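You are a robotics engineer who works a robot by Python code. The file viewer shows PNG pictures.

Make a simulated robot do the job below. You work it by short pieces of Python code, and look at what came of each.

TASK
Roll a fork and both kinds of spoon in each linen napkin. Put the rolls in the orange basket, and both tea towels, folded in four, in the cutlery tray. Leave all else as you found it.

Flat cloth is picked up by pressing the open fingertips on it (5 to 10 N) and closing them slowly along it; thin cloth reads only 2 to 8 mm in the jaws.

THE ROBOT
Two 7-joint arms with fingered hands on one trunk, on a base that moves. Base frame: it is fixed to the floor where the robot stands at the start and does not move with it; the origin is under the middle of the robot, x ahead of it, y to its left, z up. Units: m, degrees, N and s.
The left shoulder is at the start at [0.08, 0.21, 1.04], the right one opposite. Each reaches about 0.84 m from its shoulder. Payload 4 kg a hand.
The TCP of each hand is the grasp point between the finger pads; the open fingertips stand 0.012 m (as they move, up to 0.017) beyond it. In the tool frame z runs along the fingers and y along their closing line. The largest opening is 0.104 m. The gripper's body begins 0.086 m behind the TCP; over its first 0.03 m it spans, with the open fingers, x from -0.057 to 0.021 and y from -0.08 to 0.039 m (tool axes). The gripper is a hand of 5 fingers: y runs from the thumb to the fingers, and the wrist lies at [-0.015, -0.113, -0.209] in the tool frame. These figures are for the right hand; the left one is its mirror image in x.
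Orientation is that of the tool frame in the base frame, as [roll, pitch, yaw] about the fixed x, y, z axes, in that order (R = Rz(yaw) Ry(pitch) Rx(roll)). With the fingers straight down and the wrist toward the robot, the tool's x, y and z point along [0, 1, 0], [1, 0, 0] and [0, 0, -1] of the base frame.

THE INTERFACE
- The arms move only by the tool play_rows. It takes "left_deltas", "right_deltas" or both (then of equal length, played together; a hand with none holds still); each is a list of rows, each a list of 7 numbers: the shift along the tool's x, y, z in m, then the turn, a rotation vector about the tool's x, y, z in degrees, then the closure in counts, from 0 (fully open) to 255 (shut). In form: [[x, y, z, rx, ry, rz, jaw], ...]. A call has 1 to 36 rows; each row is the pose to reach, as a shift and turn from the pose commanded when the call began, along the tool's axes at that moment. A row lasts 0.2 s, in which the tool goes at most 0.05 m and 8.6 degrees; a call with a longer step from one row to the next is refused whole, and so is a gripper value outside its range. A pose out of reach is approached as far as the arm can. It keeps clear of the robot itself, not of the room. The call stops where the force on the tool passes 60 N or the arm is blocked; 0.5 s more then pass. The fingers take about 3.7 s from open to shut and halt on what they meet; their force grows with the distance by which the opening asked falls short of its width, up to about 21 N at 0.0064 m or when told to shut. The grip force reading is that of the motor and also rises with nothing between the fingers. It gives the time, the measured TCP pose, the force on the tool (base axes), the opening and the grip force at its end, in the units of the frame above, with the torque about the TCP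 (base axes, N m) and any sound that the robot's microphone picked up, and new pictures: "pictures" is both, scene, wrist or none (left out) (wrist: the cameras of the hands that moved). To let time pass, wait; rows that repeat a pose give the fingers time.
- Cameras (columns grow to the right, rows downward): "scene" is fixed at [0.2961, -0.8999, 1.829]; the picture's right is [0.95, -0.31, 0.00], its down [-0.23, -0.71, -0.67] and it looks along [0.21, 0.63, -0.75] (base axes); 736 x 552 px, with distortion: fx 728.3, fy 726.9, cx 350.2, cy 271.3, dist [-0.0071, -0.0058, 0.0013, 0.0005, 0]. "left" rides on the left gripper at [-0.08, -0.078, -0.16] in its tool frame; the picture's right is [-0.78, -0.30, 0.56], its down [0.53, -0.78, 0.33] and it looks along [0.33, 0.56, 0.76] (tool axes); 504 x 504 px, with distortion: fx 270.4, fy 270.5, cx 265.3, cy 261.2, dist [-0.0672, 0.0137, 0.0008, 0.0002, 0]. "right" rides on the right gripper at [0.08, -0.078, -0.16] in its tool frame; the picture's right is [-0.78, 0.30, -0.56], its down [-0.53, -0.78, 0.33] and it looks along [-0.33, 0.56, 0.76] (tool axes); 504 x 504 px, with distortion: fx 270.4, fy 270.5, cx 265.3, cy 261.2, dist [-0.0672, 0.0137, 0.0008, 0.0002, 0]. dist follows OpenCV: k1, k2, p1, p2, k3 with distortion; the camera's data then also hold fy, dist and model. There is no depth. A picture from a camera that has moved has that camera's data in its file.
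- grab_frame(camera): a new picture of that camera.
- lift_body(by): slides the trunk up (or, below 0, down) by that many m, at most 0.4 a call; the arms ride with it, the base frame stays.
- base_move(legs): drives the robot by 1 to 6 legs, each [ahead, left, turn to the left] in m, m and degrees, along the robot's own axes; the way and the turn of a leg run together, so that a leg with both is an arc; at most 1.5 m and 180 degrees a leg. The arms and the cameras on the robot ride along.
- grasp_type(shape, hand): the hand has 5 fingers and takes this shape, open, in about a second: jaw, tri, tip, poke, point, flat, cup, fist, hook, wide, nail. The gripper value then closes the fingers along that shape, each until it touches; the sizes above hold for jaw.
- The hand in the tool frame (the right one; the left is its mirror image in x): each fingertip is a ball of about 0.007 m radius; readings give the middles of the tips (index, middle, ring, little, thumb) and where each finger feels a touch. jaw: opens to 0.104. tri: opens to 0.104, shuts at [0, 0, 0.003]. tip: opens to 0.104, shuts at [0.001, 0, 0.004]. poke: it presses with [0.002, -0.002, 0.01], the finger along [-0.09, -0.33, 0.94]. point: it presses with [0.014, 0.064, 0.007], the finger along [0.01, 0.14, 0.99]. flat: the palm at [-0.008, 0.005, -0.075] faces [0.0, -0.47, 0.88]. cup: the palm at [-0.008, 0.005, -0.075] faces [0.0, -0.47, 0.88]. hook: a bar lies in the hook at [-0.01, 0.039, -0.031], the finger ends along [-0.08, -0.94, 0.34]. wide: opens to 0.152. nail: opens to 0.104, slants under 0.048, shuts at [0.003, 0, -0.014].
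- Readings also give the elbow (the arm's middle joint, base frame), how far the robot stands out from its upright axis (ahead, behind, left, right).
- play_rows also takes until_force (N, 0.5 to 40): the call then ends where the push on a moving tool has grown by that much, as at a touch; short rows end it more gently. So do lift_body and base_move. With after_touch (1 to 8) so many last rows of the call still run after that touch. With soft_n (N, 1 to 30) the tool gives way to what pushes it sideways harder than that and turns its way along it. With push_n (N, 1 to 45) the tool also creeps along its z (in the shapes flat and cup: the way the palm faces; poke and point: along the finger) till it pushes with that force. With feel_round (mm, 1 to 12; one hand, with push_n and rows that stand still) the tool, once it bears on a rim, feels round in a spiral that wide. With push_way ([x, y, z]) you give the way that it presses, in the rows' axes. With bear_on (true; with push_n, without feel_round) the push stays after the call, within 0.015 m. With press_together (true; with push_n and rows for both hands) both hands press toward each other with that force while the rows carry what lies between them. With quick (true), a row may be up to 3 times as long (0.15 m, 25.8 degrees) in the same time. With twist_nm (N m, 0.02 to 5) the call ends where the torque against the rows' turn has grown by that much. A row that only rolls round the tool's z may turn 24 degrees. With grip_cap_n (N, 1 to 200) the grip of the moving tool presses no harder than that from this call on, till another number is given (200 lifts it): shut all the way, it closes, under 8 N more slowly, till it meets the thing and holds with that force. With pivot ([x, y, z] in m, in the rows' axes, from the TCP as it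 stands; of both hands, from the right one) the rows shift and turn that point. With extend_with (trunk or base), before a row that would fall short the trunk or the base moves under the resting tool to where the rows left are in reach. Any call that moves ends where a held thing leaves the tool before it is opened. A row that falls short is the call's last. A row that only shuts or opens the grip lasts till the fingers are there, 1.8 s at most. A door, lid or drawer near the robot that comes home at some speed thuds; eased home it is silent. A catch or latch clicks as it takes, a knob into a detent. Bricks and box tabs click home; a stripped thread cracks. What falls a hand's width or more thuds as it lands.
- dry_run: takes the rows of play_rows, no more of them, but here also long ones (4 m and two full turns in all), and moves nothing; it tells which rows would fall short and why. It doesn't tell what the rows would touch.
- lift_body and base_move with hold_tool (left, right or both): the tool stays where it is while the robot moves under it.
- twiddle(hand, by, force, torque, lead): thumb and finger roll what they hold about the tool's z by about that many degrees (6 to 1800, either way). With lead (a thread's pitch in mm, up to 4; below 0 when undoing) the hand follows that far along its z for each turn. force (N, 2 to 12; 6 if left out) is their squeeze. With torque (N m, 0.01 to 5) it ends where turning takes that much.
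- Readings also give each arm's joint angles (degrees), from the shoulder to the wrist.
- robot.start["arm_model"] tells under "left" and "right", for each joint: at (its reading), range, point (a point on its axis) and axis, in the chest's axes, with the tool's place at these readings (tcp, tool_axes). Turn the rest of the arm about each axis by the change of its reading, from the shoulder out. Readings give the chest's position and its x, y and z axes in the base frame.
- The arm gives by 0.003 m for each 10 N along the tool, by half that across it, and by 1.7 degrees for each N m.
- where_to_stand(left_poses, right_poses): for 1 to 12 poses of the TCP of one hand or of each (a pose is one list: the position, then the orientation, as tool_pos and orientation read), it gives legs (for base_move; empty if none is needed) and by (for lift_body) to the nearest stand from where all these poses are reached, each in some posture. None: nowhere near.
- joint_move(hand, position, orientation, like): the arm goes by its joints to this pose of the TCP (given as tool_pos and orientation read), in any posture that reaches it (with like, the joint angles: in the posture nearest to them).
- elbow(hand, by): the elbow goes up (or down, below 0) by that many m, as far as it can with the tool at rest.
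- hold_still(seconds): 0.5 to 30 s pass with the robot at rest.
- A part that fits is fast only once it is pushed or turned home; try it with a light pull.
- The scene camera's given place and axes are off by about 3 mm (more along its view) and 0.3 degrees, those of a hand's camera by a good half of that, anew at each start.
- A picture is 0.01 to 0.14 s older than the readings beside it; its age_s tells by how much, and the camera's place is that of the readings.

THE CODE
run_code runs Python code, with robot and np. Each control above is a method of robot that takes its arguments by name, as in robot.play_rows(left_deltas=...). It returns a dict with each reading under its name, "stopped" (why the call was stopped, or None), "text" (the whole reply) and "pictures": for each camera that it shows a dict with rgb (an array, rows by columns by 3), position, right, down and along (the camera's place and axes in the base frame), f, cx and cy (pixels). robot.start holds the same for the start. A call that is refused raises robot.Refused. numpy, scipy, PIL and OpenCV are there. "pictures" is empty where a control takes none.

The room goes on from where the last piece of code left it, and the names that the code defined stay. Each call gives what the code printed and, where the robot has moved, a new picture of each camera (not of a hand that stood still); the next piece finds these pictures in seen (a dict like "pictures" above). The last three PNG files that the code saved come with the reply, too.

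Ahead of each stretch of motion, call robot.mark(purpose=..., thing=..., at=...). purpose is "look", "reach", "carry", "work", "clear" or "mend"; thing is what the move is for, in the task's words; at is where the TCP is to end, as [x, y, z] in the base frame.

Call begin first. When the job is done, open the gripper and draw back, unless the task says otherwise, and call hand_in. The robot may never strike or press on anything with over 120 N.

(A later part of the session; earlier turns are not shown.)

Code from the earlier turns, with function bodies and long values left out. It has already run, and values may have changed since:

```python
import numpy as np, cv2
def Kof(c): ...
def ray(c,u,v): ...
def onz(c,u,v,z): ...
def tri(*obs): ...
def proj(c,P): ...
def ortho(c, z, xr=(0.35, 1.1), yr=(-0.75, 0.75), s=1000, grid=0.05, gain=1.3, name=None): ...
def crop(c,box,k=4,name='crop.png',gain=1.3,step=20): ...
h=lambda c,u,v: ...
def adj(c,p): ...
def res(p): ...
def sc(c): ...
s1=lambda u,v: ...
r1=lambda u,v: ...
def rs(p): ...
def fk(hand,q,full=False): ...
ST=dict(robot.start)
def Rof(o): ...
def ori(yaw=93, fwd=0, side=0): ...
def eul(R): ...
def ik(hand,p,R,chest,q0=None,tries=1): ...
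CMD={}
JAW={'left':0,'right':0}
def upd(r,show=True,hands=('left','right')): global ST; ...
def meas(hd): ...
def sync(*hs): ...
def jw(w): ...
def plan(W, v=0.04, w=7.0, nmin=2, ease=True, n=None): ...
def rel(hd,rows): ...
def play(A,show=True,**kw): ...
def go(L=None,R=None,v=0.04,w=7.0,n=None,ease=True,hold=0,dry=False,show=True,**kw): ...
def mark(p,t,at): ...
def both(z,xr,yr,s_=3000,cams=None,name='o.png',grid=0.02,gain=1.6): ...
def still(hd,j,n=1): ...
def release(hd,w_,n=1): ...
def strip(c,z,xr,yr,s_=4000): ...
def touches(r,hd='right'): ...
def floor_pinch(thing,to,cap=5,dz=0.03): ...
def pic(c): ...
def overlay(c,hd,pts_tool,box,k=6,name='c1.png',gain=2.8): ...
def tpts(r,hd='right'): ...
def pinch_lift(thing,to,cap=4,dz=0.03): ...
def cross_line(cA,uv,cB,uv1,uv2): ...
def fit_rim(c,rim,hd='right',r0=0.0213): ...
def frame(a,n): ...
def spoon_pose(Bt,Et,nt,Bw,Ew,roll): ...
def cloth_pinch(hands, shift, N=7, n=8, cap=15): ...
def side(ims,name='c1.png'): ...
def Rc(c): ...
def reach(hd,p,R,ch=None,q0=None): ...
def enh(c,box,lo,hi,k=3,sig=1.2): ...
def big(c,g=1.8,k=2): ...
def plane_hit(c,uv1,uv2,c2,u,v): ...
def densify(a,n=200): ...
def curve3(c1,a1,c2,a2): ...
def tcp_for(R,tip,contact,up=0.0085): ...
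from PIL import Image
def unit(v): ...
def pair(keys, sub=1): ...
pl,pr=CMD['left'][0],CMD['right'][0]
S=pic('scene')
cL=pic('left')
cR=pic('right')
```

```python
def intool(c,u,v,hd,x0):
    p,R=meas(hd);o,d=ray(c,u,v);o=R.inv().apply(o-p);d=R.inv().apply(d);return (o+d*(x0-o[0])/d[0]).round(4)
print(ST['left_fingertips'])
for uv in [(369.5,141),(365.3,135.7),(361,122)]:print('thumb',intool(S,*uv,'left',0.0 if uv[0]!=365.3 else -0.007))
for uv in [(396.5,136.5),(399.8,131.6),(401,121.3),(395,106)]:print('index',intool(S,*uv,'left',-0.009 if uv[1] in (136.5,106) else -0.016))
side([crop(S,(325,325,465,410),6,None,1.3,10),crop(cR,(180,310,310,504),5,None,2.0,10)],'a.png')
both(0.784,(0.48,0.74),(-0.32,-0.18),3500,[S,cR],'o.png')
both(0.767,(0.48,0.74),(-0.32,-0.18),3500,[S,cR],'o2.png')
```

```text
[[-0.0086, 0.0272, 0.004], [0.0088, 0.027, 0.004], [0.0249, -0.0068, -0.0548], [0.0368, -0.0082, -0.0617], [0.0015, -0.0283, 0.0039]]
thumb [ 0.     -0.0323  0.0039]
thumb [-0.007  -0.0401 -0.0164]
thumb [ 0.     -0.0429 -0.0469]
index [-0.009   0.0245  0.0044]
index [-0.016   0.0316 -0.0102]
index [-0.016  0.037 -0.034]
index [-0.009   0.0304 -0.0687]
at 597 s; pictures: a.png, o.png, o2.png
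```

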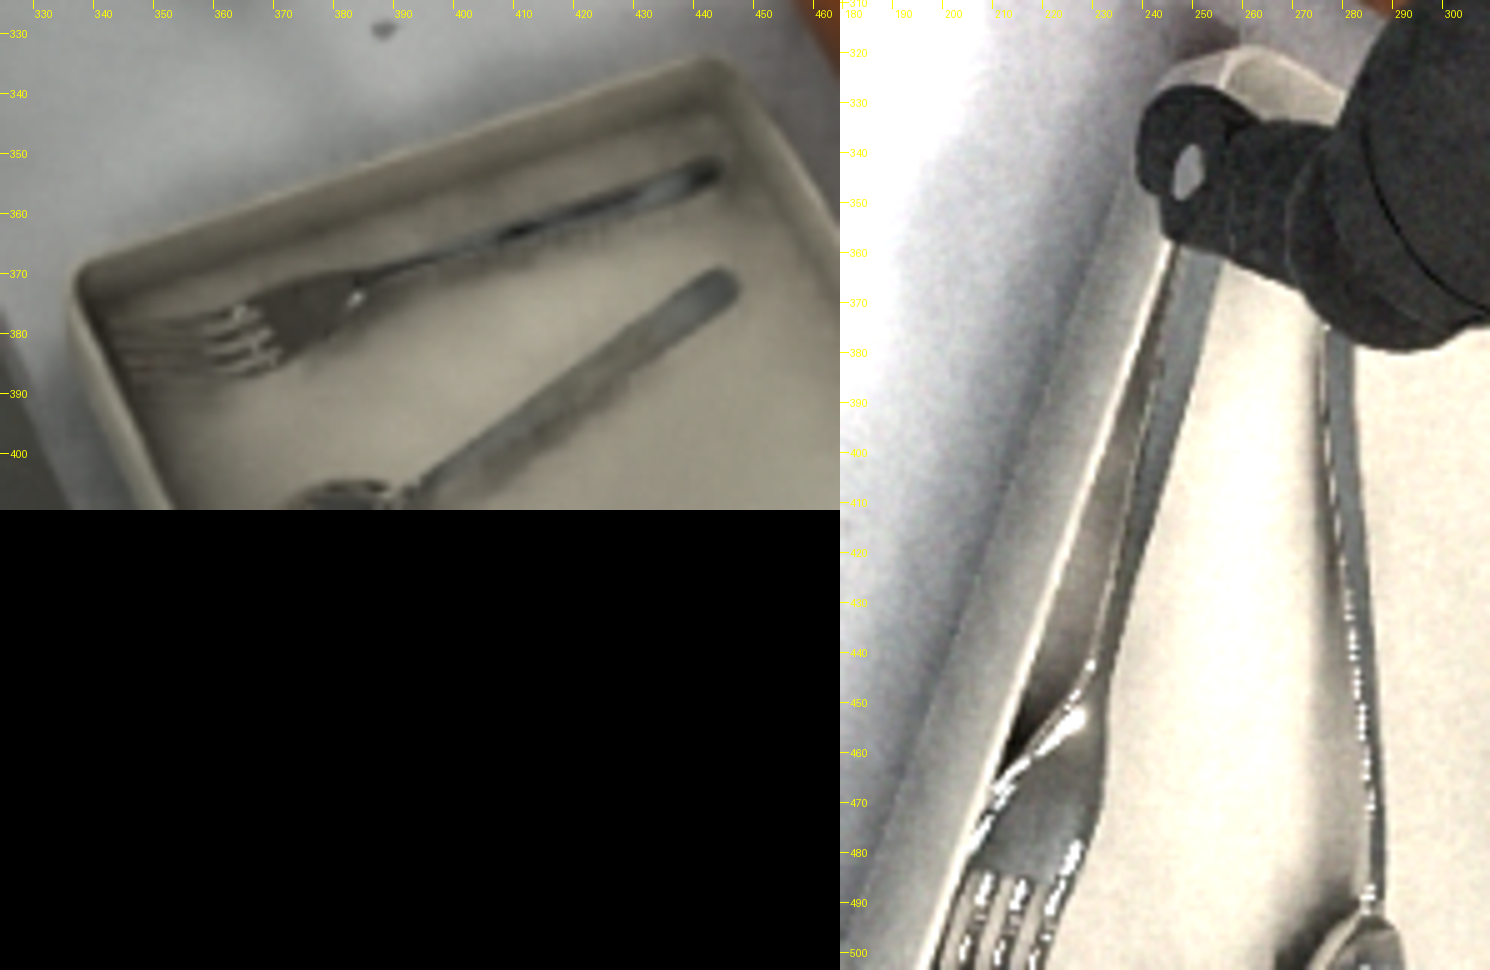

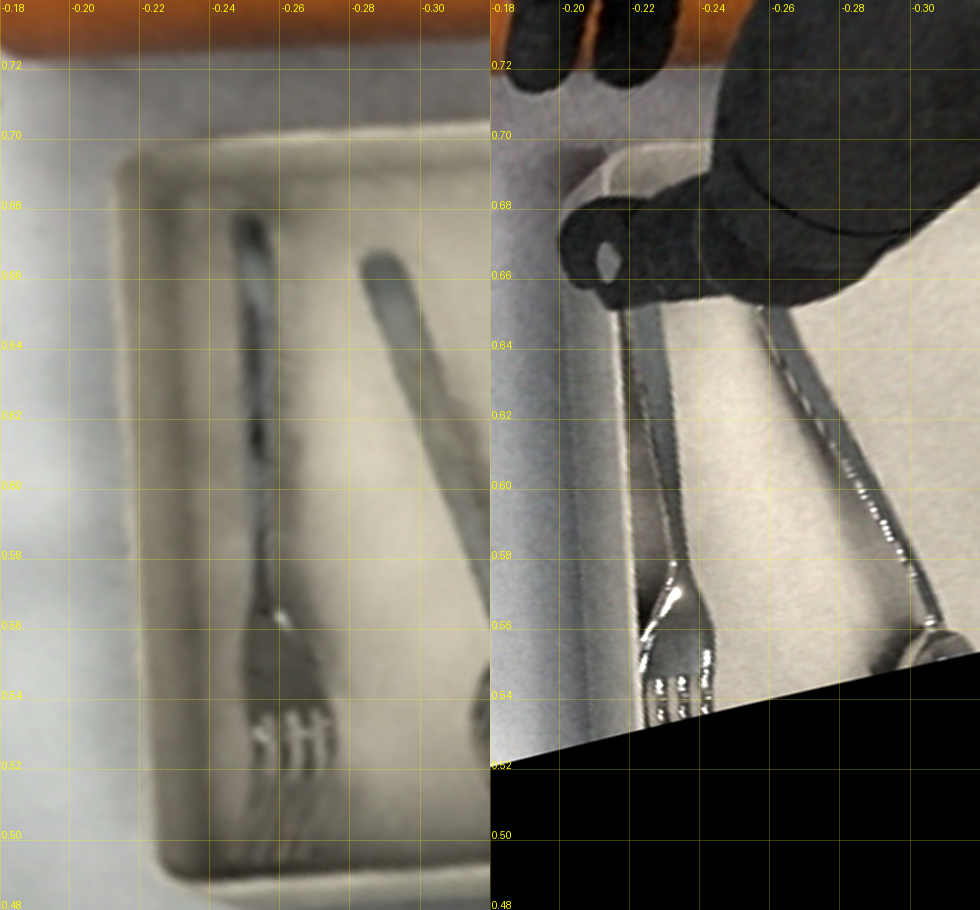

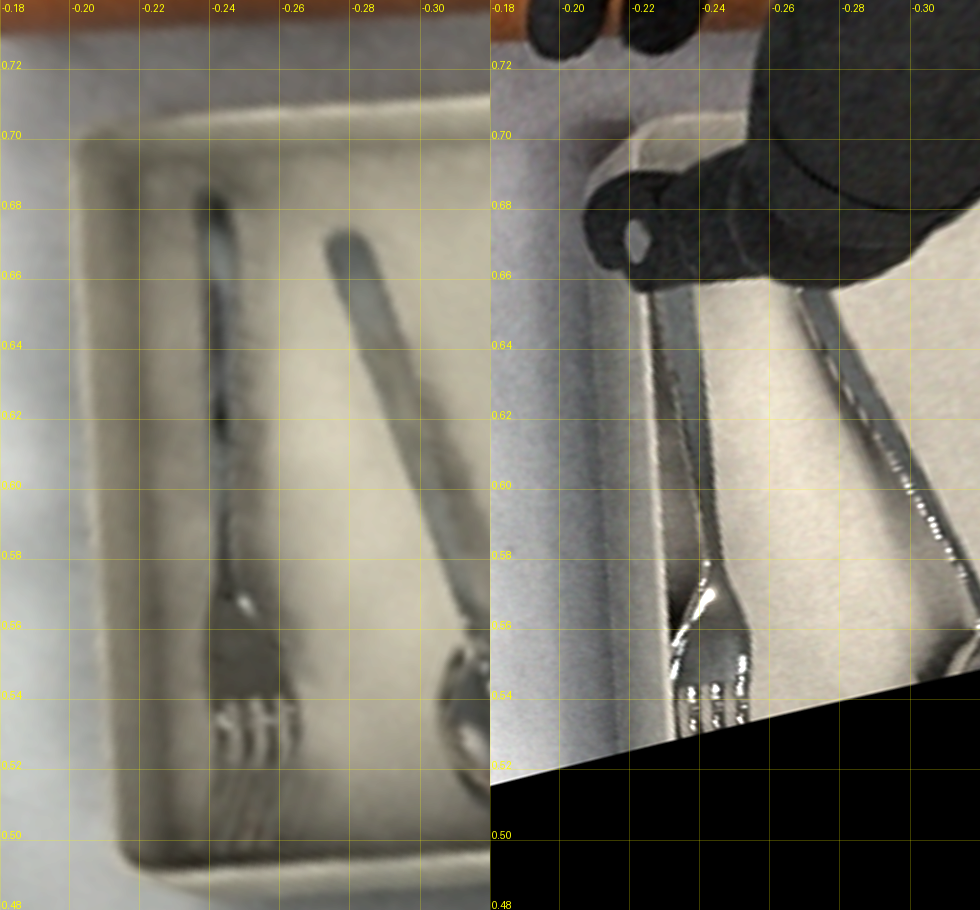

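```python
print(reach('right',np.array((0.591,-0.2483,0.77)),ori(4.5,-20,0)))
mark('reach','fork',(0.591,-0.2483,0.77))
r=go(R=[((0.615,-0.225,0.845),ori(45,-11,0),jw(0.016)),((0.591,-0.249,0.80),ori(4.5,-20,0),jw(0.013))],v=0.03,w=8)
print(r['right_fingertips'])
S=pic('scene'); cR=pic('right')
side([crop(S,(325,300,465,410),6,None,1.3,10),crop(cR,(170,220,350,420),5,None,1.6,10)],'a.png')
both(0.766,(0.50,0.72),(-0.32,-0.18),4000,[cR,S],'o.png')
```

```text
([52, 71, -95, 78, 57, -89, 116], np.float64(0.0), 26, [0.32, -0.38, 1.04])
t 600.7 stopped: None
  right [0.5906, -0.2497, 0.7998] [-160.0, 0.1, 4.2] F [0.5, 0.2, -0.6] w 0.0117 gf 0.0 q [52.5, 68.8, -86.0, 81.6, 52.8, -97.4, 113.0] el [0.315, -0.374, 1.026]
  > right joints allow a turn about the tool's z of: [90.0, -200.0]
  > stops so far: 1, the hardest at 63 N
[[0.0087, 0.0144, 0.0038], [-0.0092, 0.0135, 0.0039], [-0.0249, -0.0067, -0.055], [-0.0369, -0.0083, -0.0614], [-0.0001, -0.0141, 0.0032]]
at 601 s; pictures: scene, right, a.png, o.png
```

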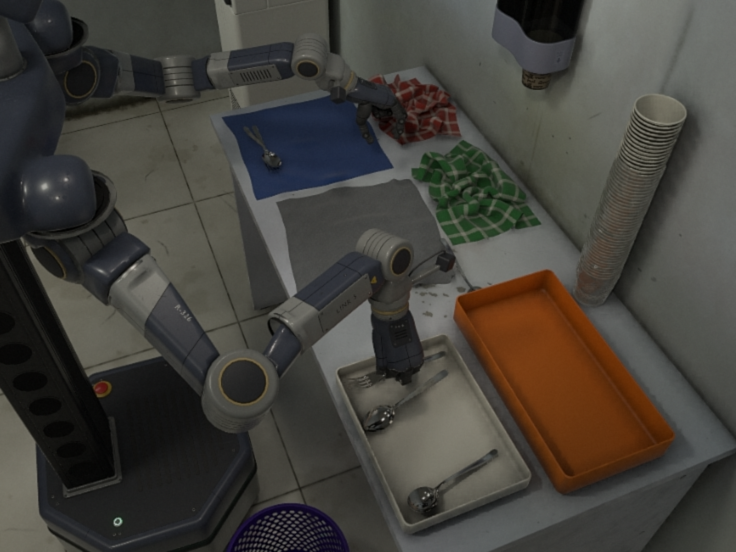

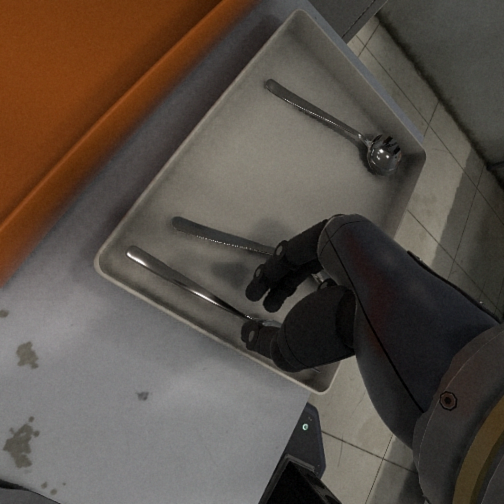

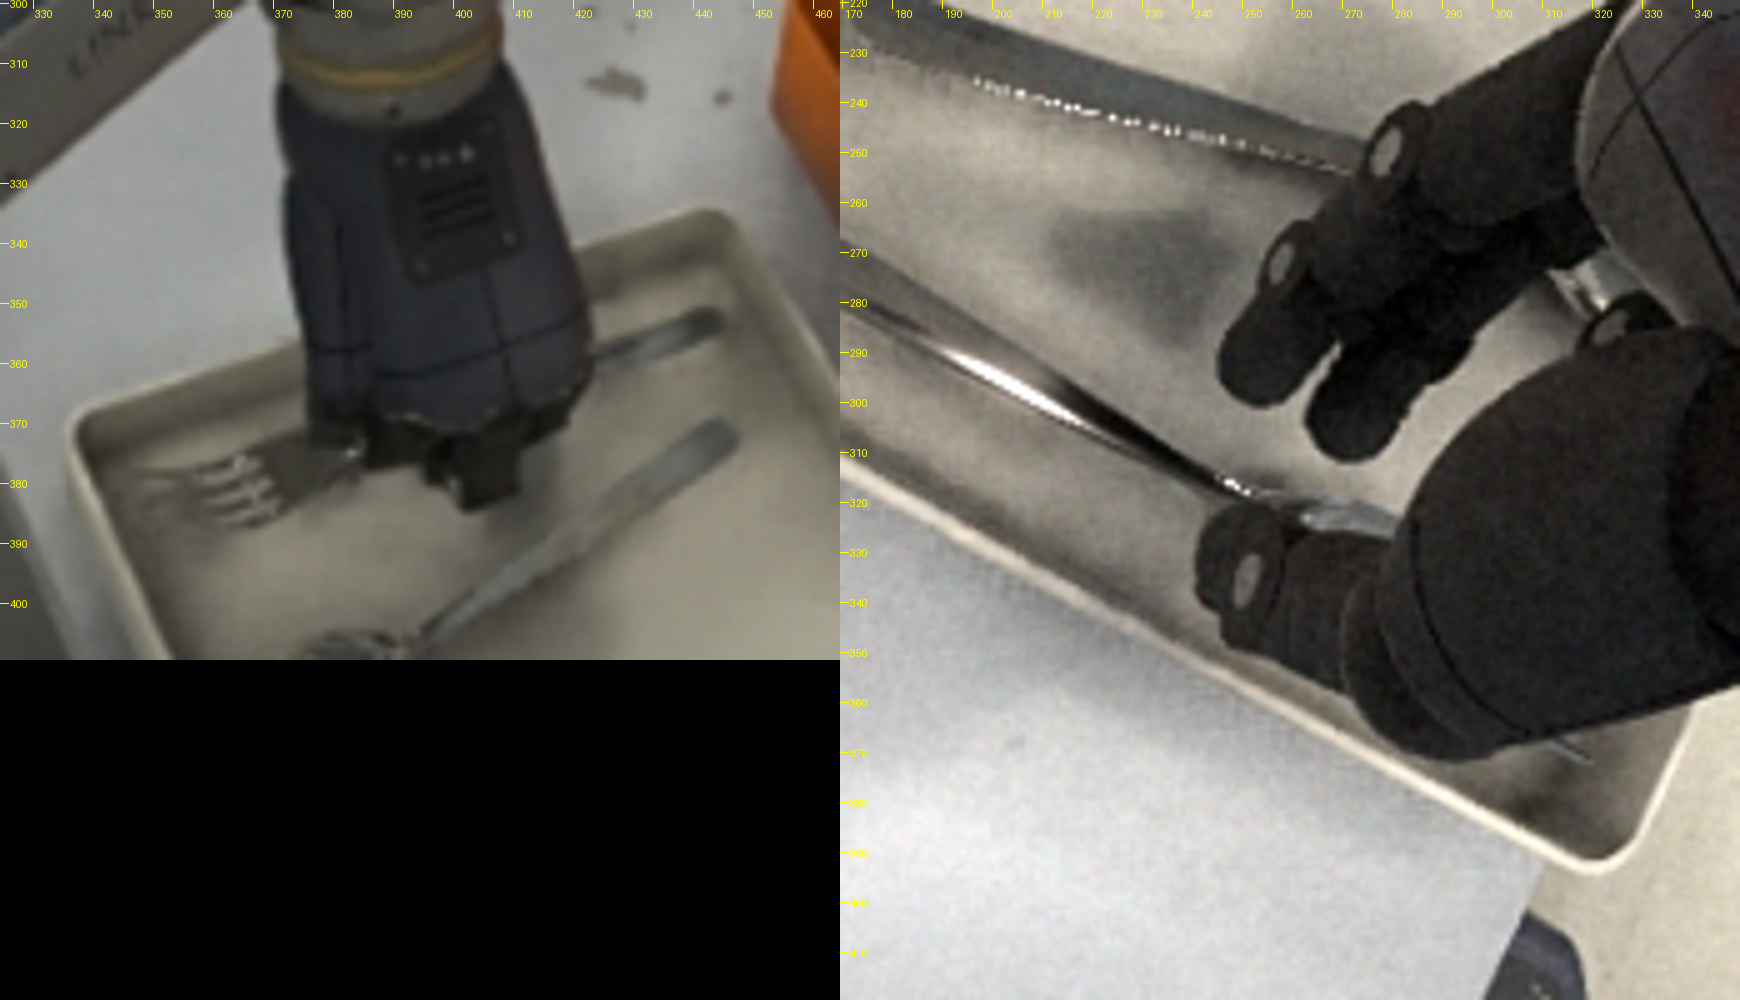

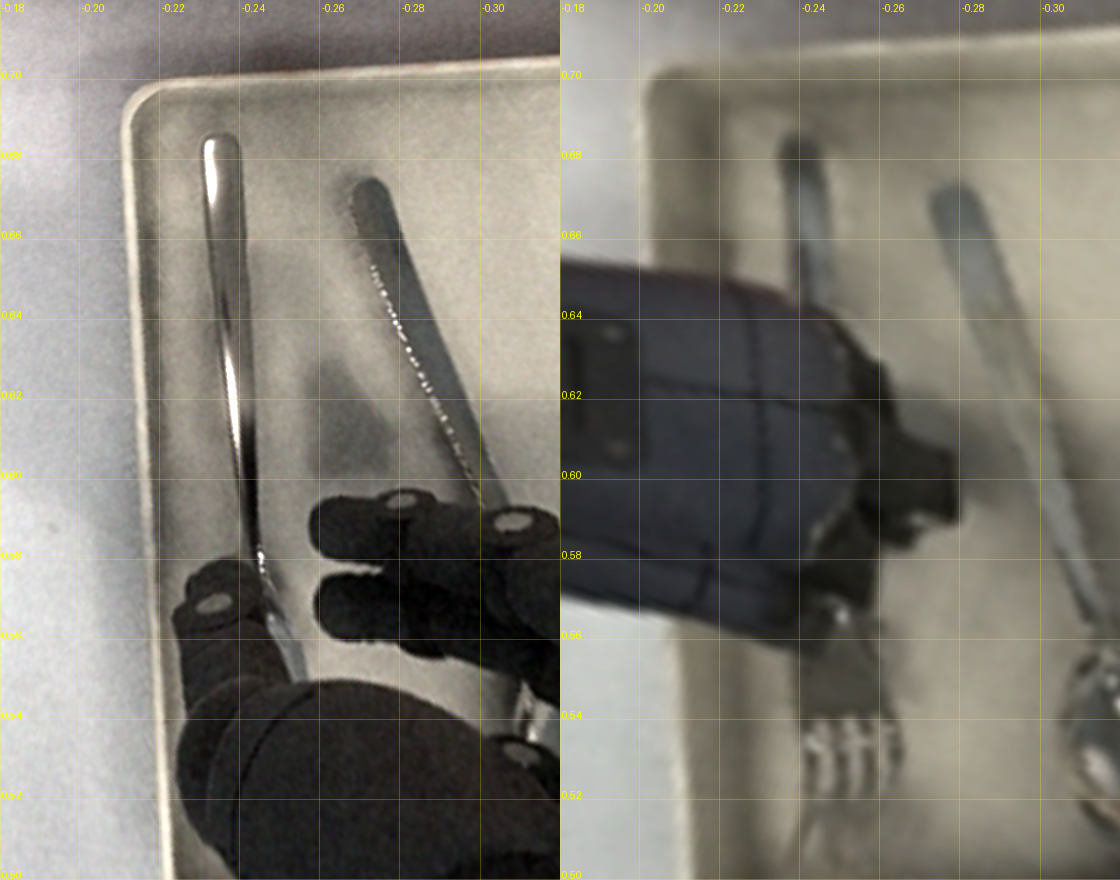

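```python
mark('reach','fork',(0.589,-0.26,0.768))
r=go(R=[((0.589,-0.2452,0.785),None,None),((0.588,-0.2452,0.7705),None,None)],v=0.008,until_force=6)
if not r['stopped']:
    r=go(R=[((0.5885,-0.251,0.7695),ori(4.5,-13,0),jw(0.014)),((0.589,-0.259,0.7682),ori(4.5,-2,0),jw(0.017))],n=6,until_force=8)
print(r['right_fingertips'],tpts(r))
cR=pic('right')
crop(cR,(130,200,350,420),5,'a.png',1.6,10)
both(0.766,(0.50,0.72),(-0.32,-0.18),4000,[cR],'o.png')
```

```text
t 602.4 stopped: None
  right [0.5879, -0.2465, 0.7708] [-160.0, 0.0, 4.3] F [1.2, -0.5, 0.3] w 0.0117 gf 0.1 q [52.5, 65.5, -88.0, 80.3, 49.9, -94.5, 113.3] el [0.311, -0.369, 1.011]
  > right_touch: [[0.0049, 0.0144, 0.0115], -, -, -, -]
  > right joints allow a turn about the tool's z of: [90.0, -200.0]
  > stops so far: 1, the hardest at 63 N
t 604.0 stopped: None
  right [0.5883, -0.2597, 0.7684] [-178.1, 0.1, 4.4] F [-0.4, -0.5, -0.7] w 0.0152 gf 0.1 q [45.8, 67.3, -95.9, 80.9, 39.1, -100.8, 123.3] el [0.34, -0.353, 1.022]
  > right joints allow a turn about the tool's z of: [80.0, -90.0]
  > stops so far: 1, the hardest at 63 N
[[0.0089, 0.0151, 0.0036], [-0.0089, 0.0151, 0.0039], [-0.0249, -0.0067, -0.055], [-0.0369, -0.0083, -0.0614], [0.0001, -0.0156, 0.0027]] [None, None, None, None, None]
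at 604 s; pictures: scene, right, a.png, o.png
```

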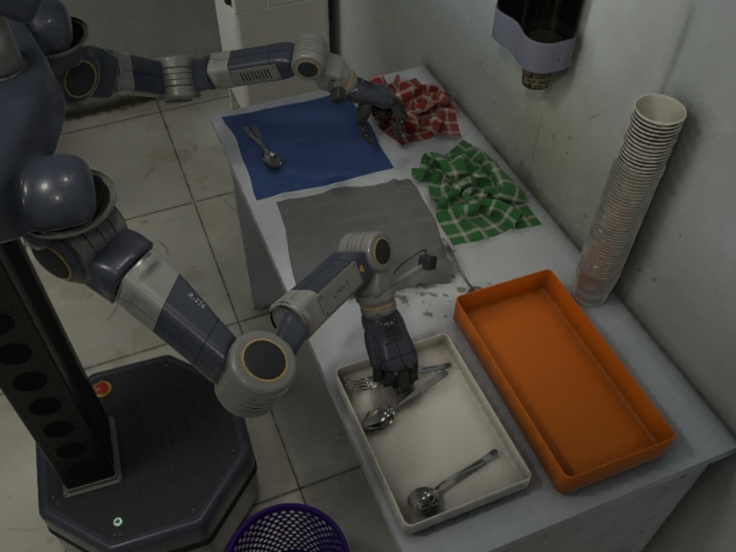

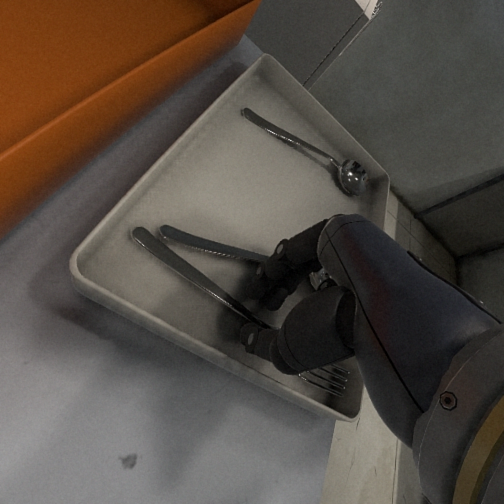

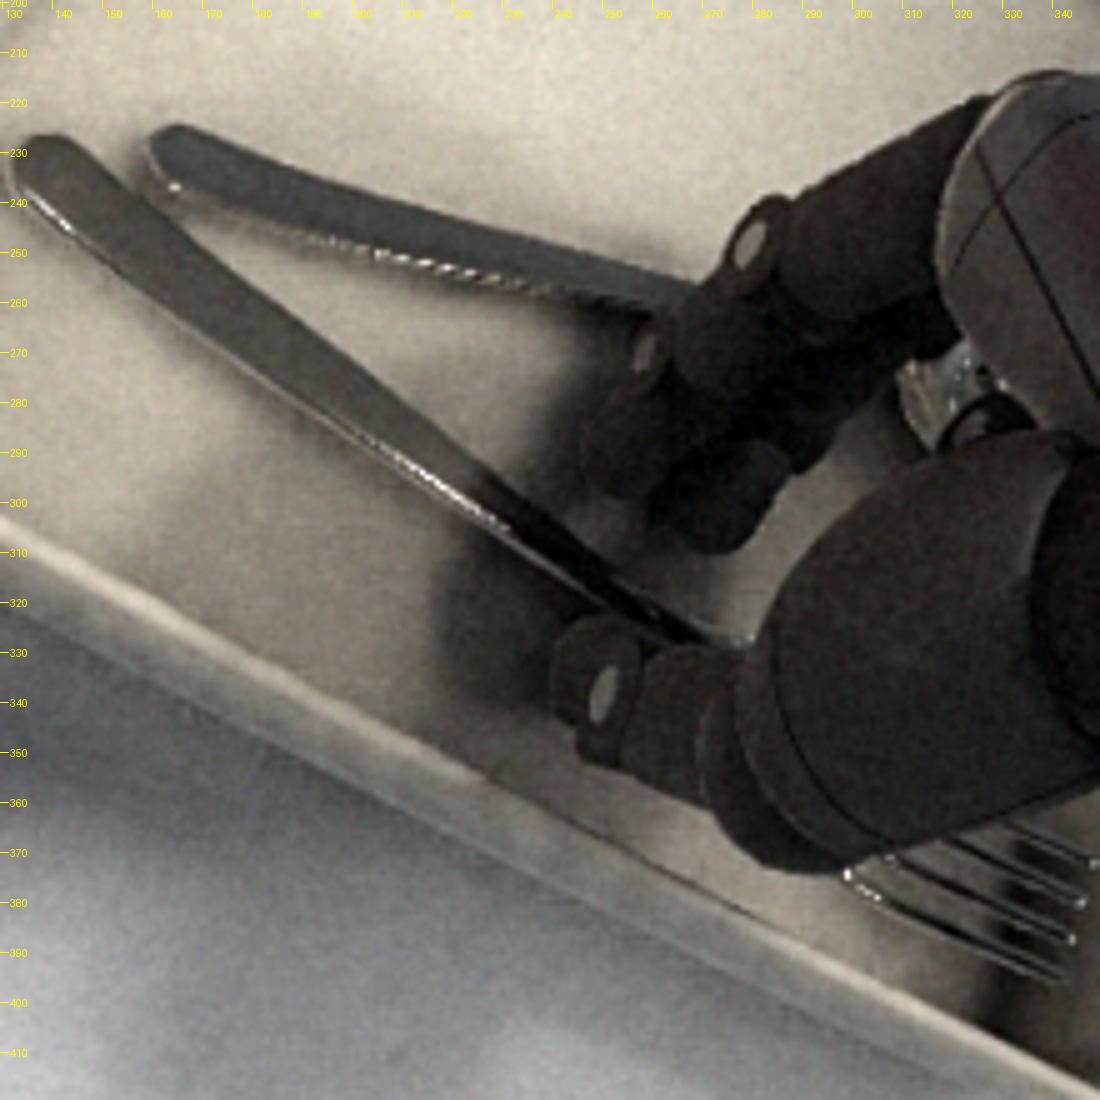

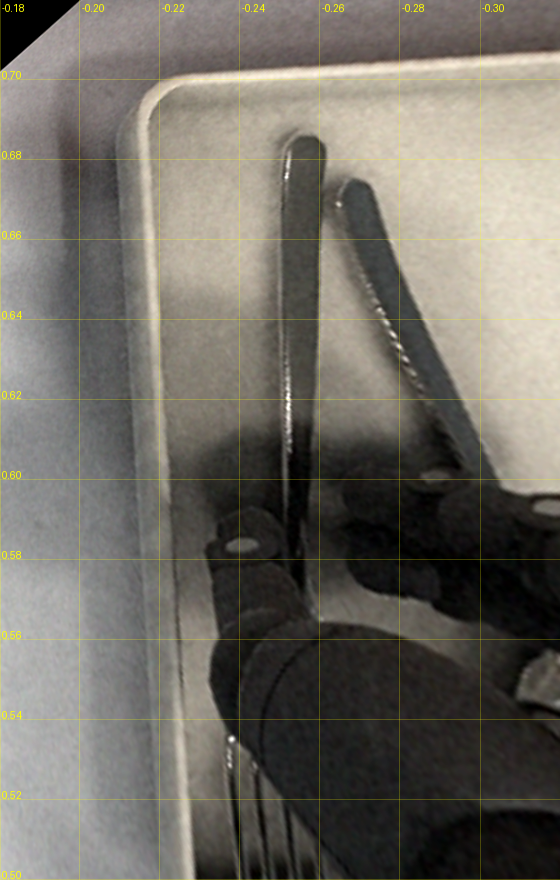

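```python
mark('reach','fork',(0.588,-0.257,0.766))
r=play(still('right',JAW['right'],4),push_n=3)
p,R_=CMD['right'];j0=JAW['right']
A=[(p+np.array([0,0.003,0])*i/4,R_,j0+(255-j0)*i/4) for i in range(1,5)];A+=[A[-1]]*2
r=play({'right':A},push_n=3,grip_cap_n=4)
print(r['right_fingertips'])
p=CMD['right'][0]
mark('carry','fork',(0.54,0.07,0.765))
r=go(R=[(p+[0.002,0,0.012],None,255),(p+[0.004,0,0.055],None,255)],v=0.012)
sync('right')
S=pic('scene');cR=pic('right')
side([crop(S,(325,280,465,410),6,None,1.3,10),crop(cR,(110,200,370,420),4,None,1.6,20)],'a.png')
```

```text
t 605.2 stopped: None
  right [0.5886, -0.2602, 0.7663] [-178.2, 0.0, 4.3] F [-0.7, -0.4, 2.9] w 0.0156 gf 0.2 q [45.7, 67.0, -96.0, 80.6, 38.8, -100.6, 123.4] el [0.34, -0.353, 1.021]
  > left_mean force: [-0.77, -0.9, 0.51]
  > right_mean force: [-0.43, -0.37, 1.92]
  > right_touch: [[0.0075, 0.0161, 0.0116], [-0.0128, 0.0133, 0.0124], -, -, -]
  > right joints allow a turn about the tool's z of: [80.0, -90.0]
  > stops so far: 1, the hardest at 63 N
t 607.5 stopped: None
  right [0.5889, -0.2573, 0.7659] [-178.2, 0.0, 4.3] F [-0.9, -1.8, 2.2] w 0.0101 gf 4.2 q [45.2, 66.9, -95.9, 80.4, 38.8, -100.8, 123.6] el [0.342, -0.351, 1.02]
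  > left_mean force: [-0.77, -0.89, 0.49]
  > right_mean force: [-1.17, -1.87, 2.95]
  > right_touch: [[0.0067, 0.0111, 0.0097], [-0.0099, 0.0053, 0.0016], -, -, [0.0001, -0.0024, 0.002]]
  > right joints allow a turn about the tool's z of: [80.0, -100.0]
  > stops so far: 1, the hardest at 63 N
[[0.0092, 0.0117, 0.0031], [-0.0086, 0.0112, 0.0037], [-0.0253, -0.0056, -0.0622], [-0.0366, -0.0073, -0.0678], [0.0006, -0.008, 0.0022]]
t 609.0 stopped: stopped in row 6 (right hand): the held thing left the tool; the commanded pose is now the measured one
  right [0.5924, -0.2565, 0.8156] [-178.0, 0.1, 4.4] F [0.8, -0.5, -1.2] w 0.0031 gf 0.0 q [45.3, 71.6, -91.7, 83.8, 42.6, -106.1, 121.8] el [0.347, -0.357, 1.043]
  > right joints allow a turn about the tool's z of: [70.0, -100.0]
  > stops so far: 1, the hardest at 63 N
  > stopped in row 6 (right hand): the held thing left the tool; the commanded pose is now the measured one
at 609 s; pictures: scene, right, a.png
```

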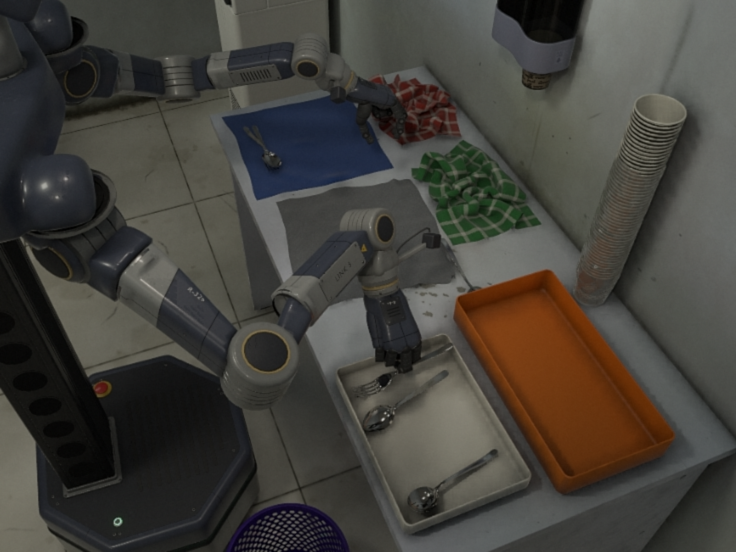

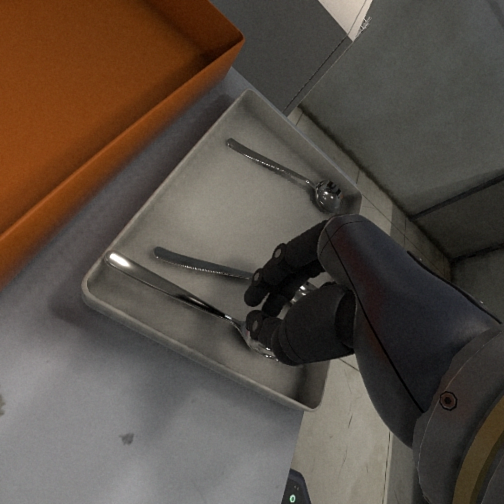

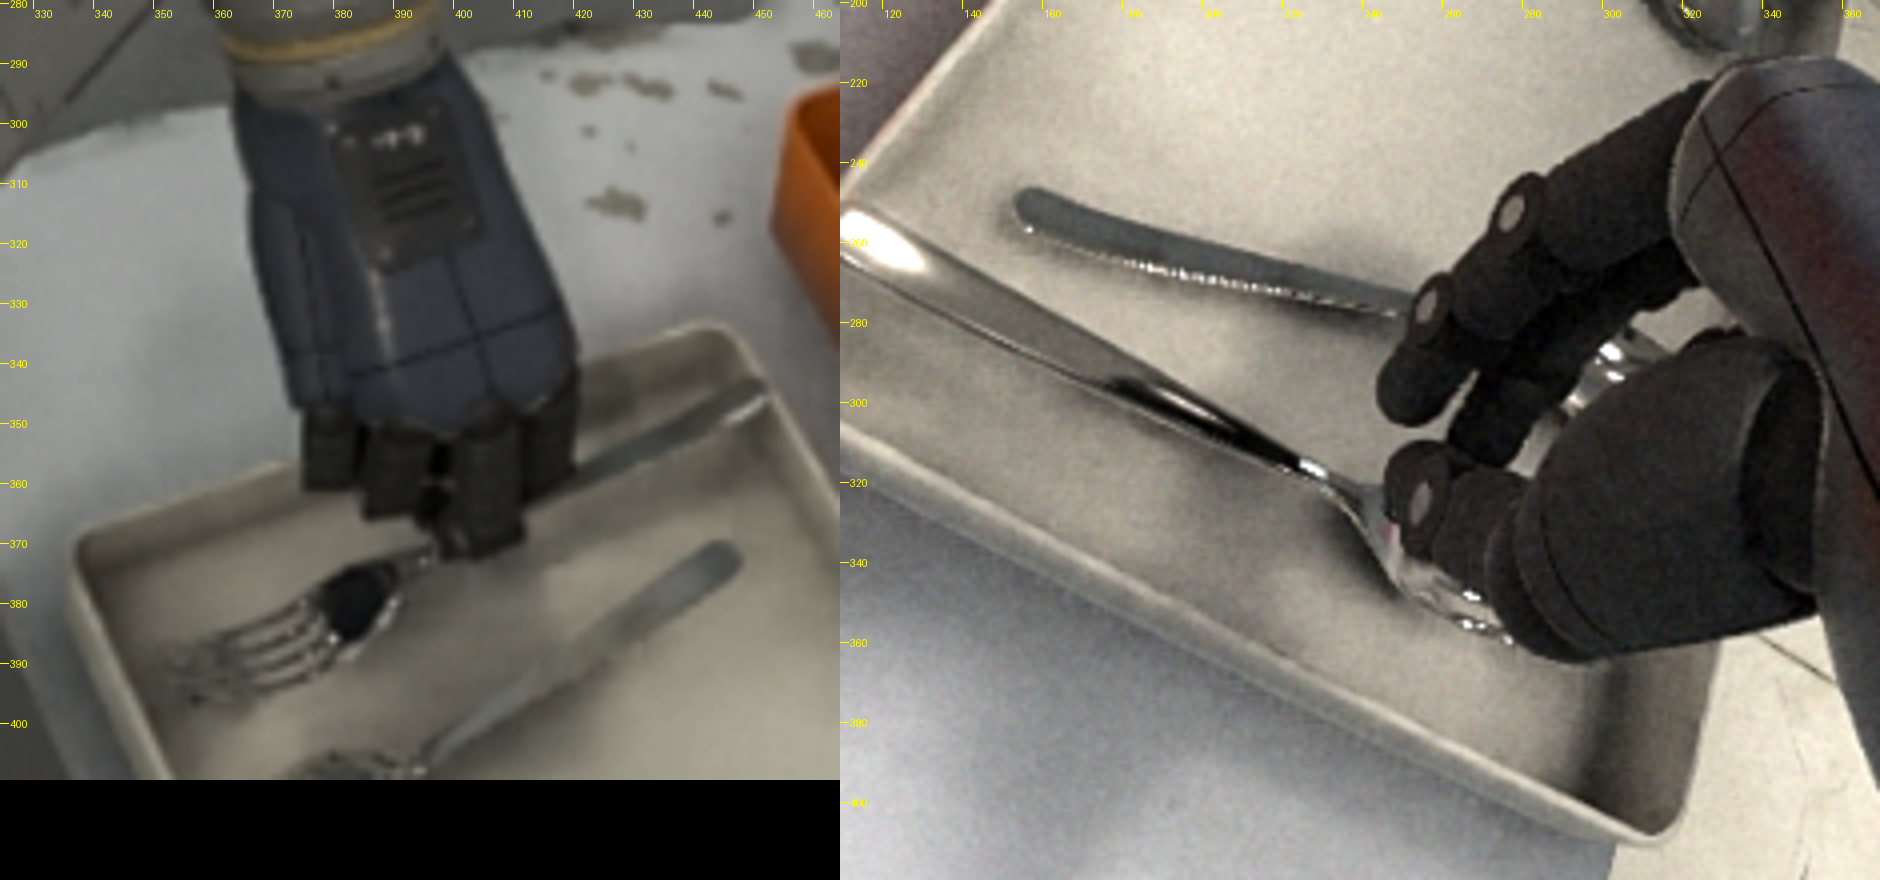

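```python
S=pic('scene');cR=pic('right')
side([crop(S,(340,330,470,405),7,None,1.3,10),crop(cR,(90,230,300,380),4,None,1.6,10)],'a.png')
```

```text
at 609 s; pictures: a.png
```

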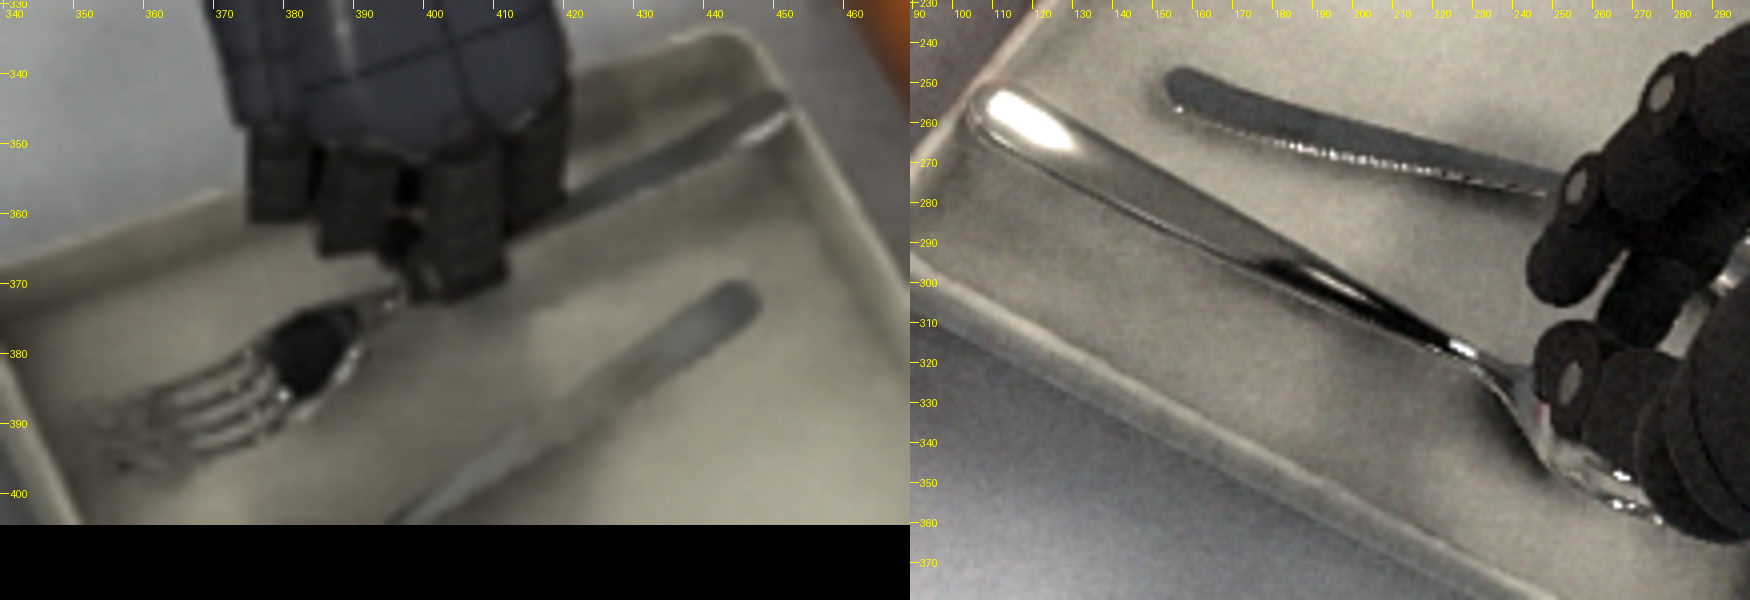

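```python
fk_c=[(105,254),(140,274),(180,296),(210,310),(230,318),(245,332),(256,342)]
curve3(S,[(452,343.5),(440,349.5),(430,353.7),(420,358),(412,362),(395,372),(388,376.5),(380,383)],cR,fk_c)
print(onz(S,352,392,0.762))
```

```text
Traceback (most recent call last):
  File "code222", line 3, in <module>
    curve3(S,[(452,343.5),(440,349.5),(430,353.7),(420,358),(412,362),(395,372),(388,376.5),(380,383)],cR,fk_c)
    ~~~~~~^^^^^^^^^^^^^^^^^^^^^^^^^^^^^^^^^^^^^^^^^^^^^^^^^^^^^^^^^^^^^^^^^^^^^^^^^^^^^^^^^^^^^^^^^^^^^^^^^^^^^
  File "code122", line 6, in curve3
    d=densify(a2);out=[]
  File "code122", line 4, in densify
    t=np.linspace(0,len(a)-1,n);return np.stack([np.interp(t,range(len(a)),a[:,i]) for i in(0,1)],1)
                                                                           ~^^^^^
TypeError: list indices must be integers or slices, not tuple
at 609 s; pictures: none, as the robot has not moved
```

```python
curve3(S,[(452,343.5),(440,349.5),(430,353.7),(420,358),(412,362),(395,372),(388,376.5),(380,383)],cR,np.array(fk_c,float))
print(onz(S,352,392,0.762))
```

```text
(452, 343.5) (array([ 0.6971, -0.239 ,  0.7868]), [0.0006, 0.0006]) [105. 254.]
(440, 349.5) (array([ 0.674 , -0.242 ,  0.7831]), [0.0001, 0.0001]) [137. 272.]
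(430, 353.7) (array([ 0.6545, -0.2441,  0.7819]), [0.0, 0.0]) [162. 286.]
(420, 358) (array([ 0.635 , -0.2465,  0.7808]), [0.0001, 0.0001]) [185. 298.]
(412, 362) (array([ 0.6189, -0.2494,  0.78  ]), [0.0, 0.0]) [204. 307.]
(395, 372) (array([ 0.5858, -0.2554,  0.7729]), [0.0001, 0.0001]) [236. 324.]
(388, 376.5) (array([ 0.5728, -0.2562,  0.7663]), [0.0, 0.0]) [245. 332.]
(380, 383) (array([ 0.5576, -0.2583,  0.7563]), [0.0, 0.0]) [253. 340.]
[ 0.50480346 -0.26390585  0.762     ]
at 609 s; pictures: none, as the robot has not moved
```

```python
mark('mend','fork',(0.601,-0.2517,0.7755))
r=go(R=[((0.599,-0.2525,0.80),ori(7,0,6),jw(0.018)),((0.601,-0.2517,0.7755),ori(8,0,8),jw(0.018))],v=0.012,show=False)
print(r['stopped'],r['right_tool_pos'],tpts(r))
r=go(R=[(None,None,255)],n=4,ease=False,hold=2,grip_cap_n=5)
print(r['right_fingertips'])
cR=pic('right')
crop(cR,(110,200,370,420),4,'a.png',1.7,20)
```

```text
None [0.6007, -0.2514, 0.7756] [None, None, None, None, None]
t 612.9 stopped: None
  right [0.6007, -0.2514, 0.7758] [179.9, -7.9, 7.9] F [0.2, -0.2, -0.3] w 0.0079 gf 4.6 q [48.0, 66.2, -97.6, 86.7, 31.9, -97.5, 127.3] el [0.331, -0.358, 1.018]
  > left_mean force: [-1.12, -0.93, 0.55]
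  > right_mean force: [0.18, -0.32, -0.49]
  > right_touch: [[0.0076, 0.0039, 0.0031], [-0.0089, 0.0039, 0.0012], -, -, [-0.0003, -0.0029, 0.0015]]
  > right joints allow a turn about the tool's z of: [70.0, -120.0]
  > stops so far: 1, the hardest at 63 N
[[0.008, 0.0106, 0.0041], [-0.0086, 0.0105, 0.003], [-0.0247, -0.0069, -0.062], [-0.0355, -0.0083, -0.0685], [0.0001, -0.0088, 0.0017]]
at 613 s; pictures: scene, right, a.png
```

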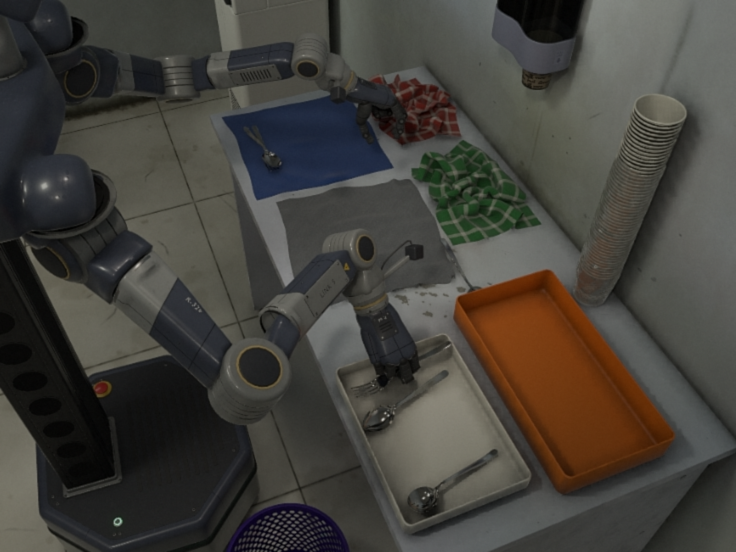

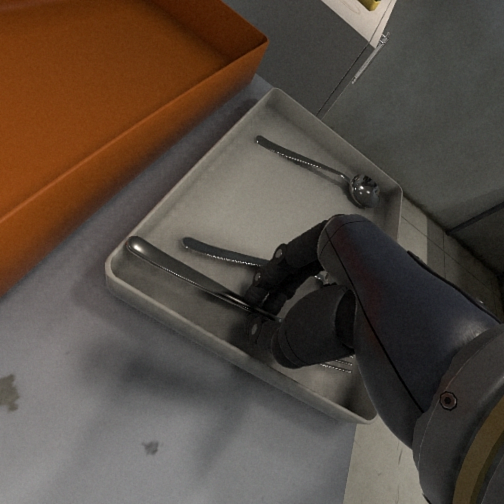

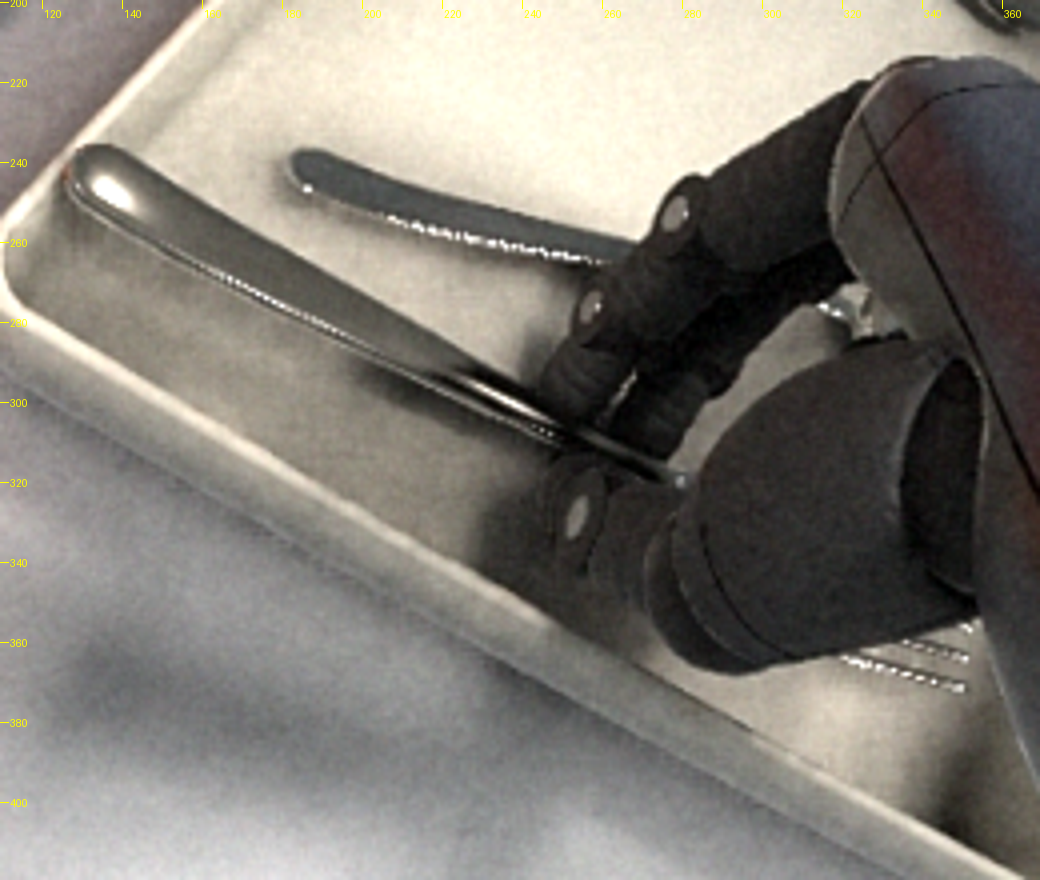

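```python
p=CMD['right'][0]
mark('carry','fork',(0.54,0.07,0.765))
r=go(R=[(p+[0,0,0.012],None,255),(p+[-0.002,0.002,0.042],ori(9,0,3),255)],v=0.01)
print(r['right_fingertips'])
S=pic('scene');cR=pic('right')
side([crop(S,(325,280,465,410),6,None,1.3,10),crop(cR,(110,200,370,420),4,None,1.6,20)],'a.png')
both(0.752,(0.42,0.86),(-0.2,0.34),2000,[S],'o.png')
```

```text
t 614.8 stopped: None
  right [0.5992, -0.2495, 0.8172] [180.0, -3.1, 8.9] F [-0.8, -0.8, -1.5] w 0.0055 gf 2.5 q [45.8, 71.2, -93.2, 87.2, 38.5, -104.0, 121.9] el [0.345, -0.358, 1.041]
  > right_touch: [-, [-0.0097, 0.003, -0.0006], -, -, [-0.0033, -0.001, 0.0008]]
  > right joints allow a turn about the tool's z of: [70.0, -90.0]
  > stops so far: 1, the hardest at 63 N
[[0.0078, 0.0077, 0.003], [-0.0084, 0.009, 0.0033], [-0.0248, -0.0053, -0.0616], [-0.0369, -0.0063, -0.0666], [-0.0005, -0.0072, 0.0019]]
at 615 s; pictures: scene, right, a.png, o.png
```

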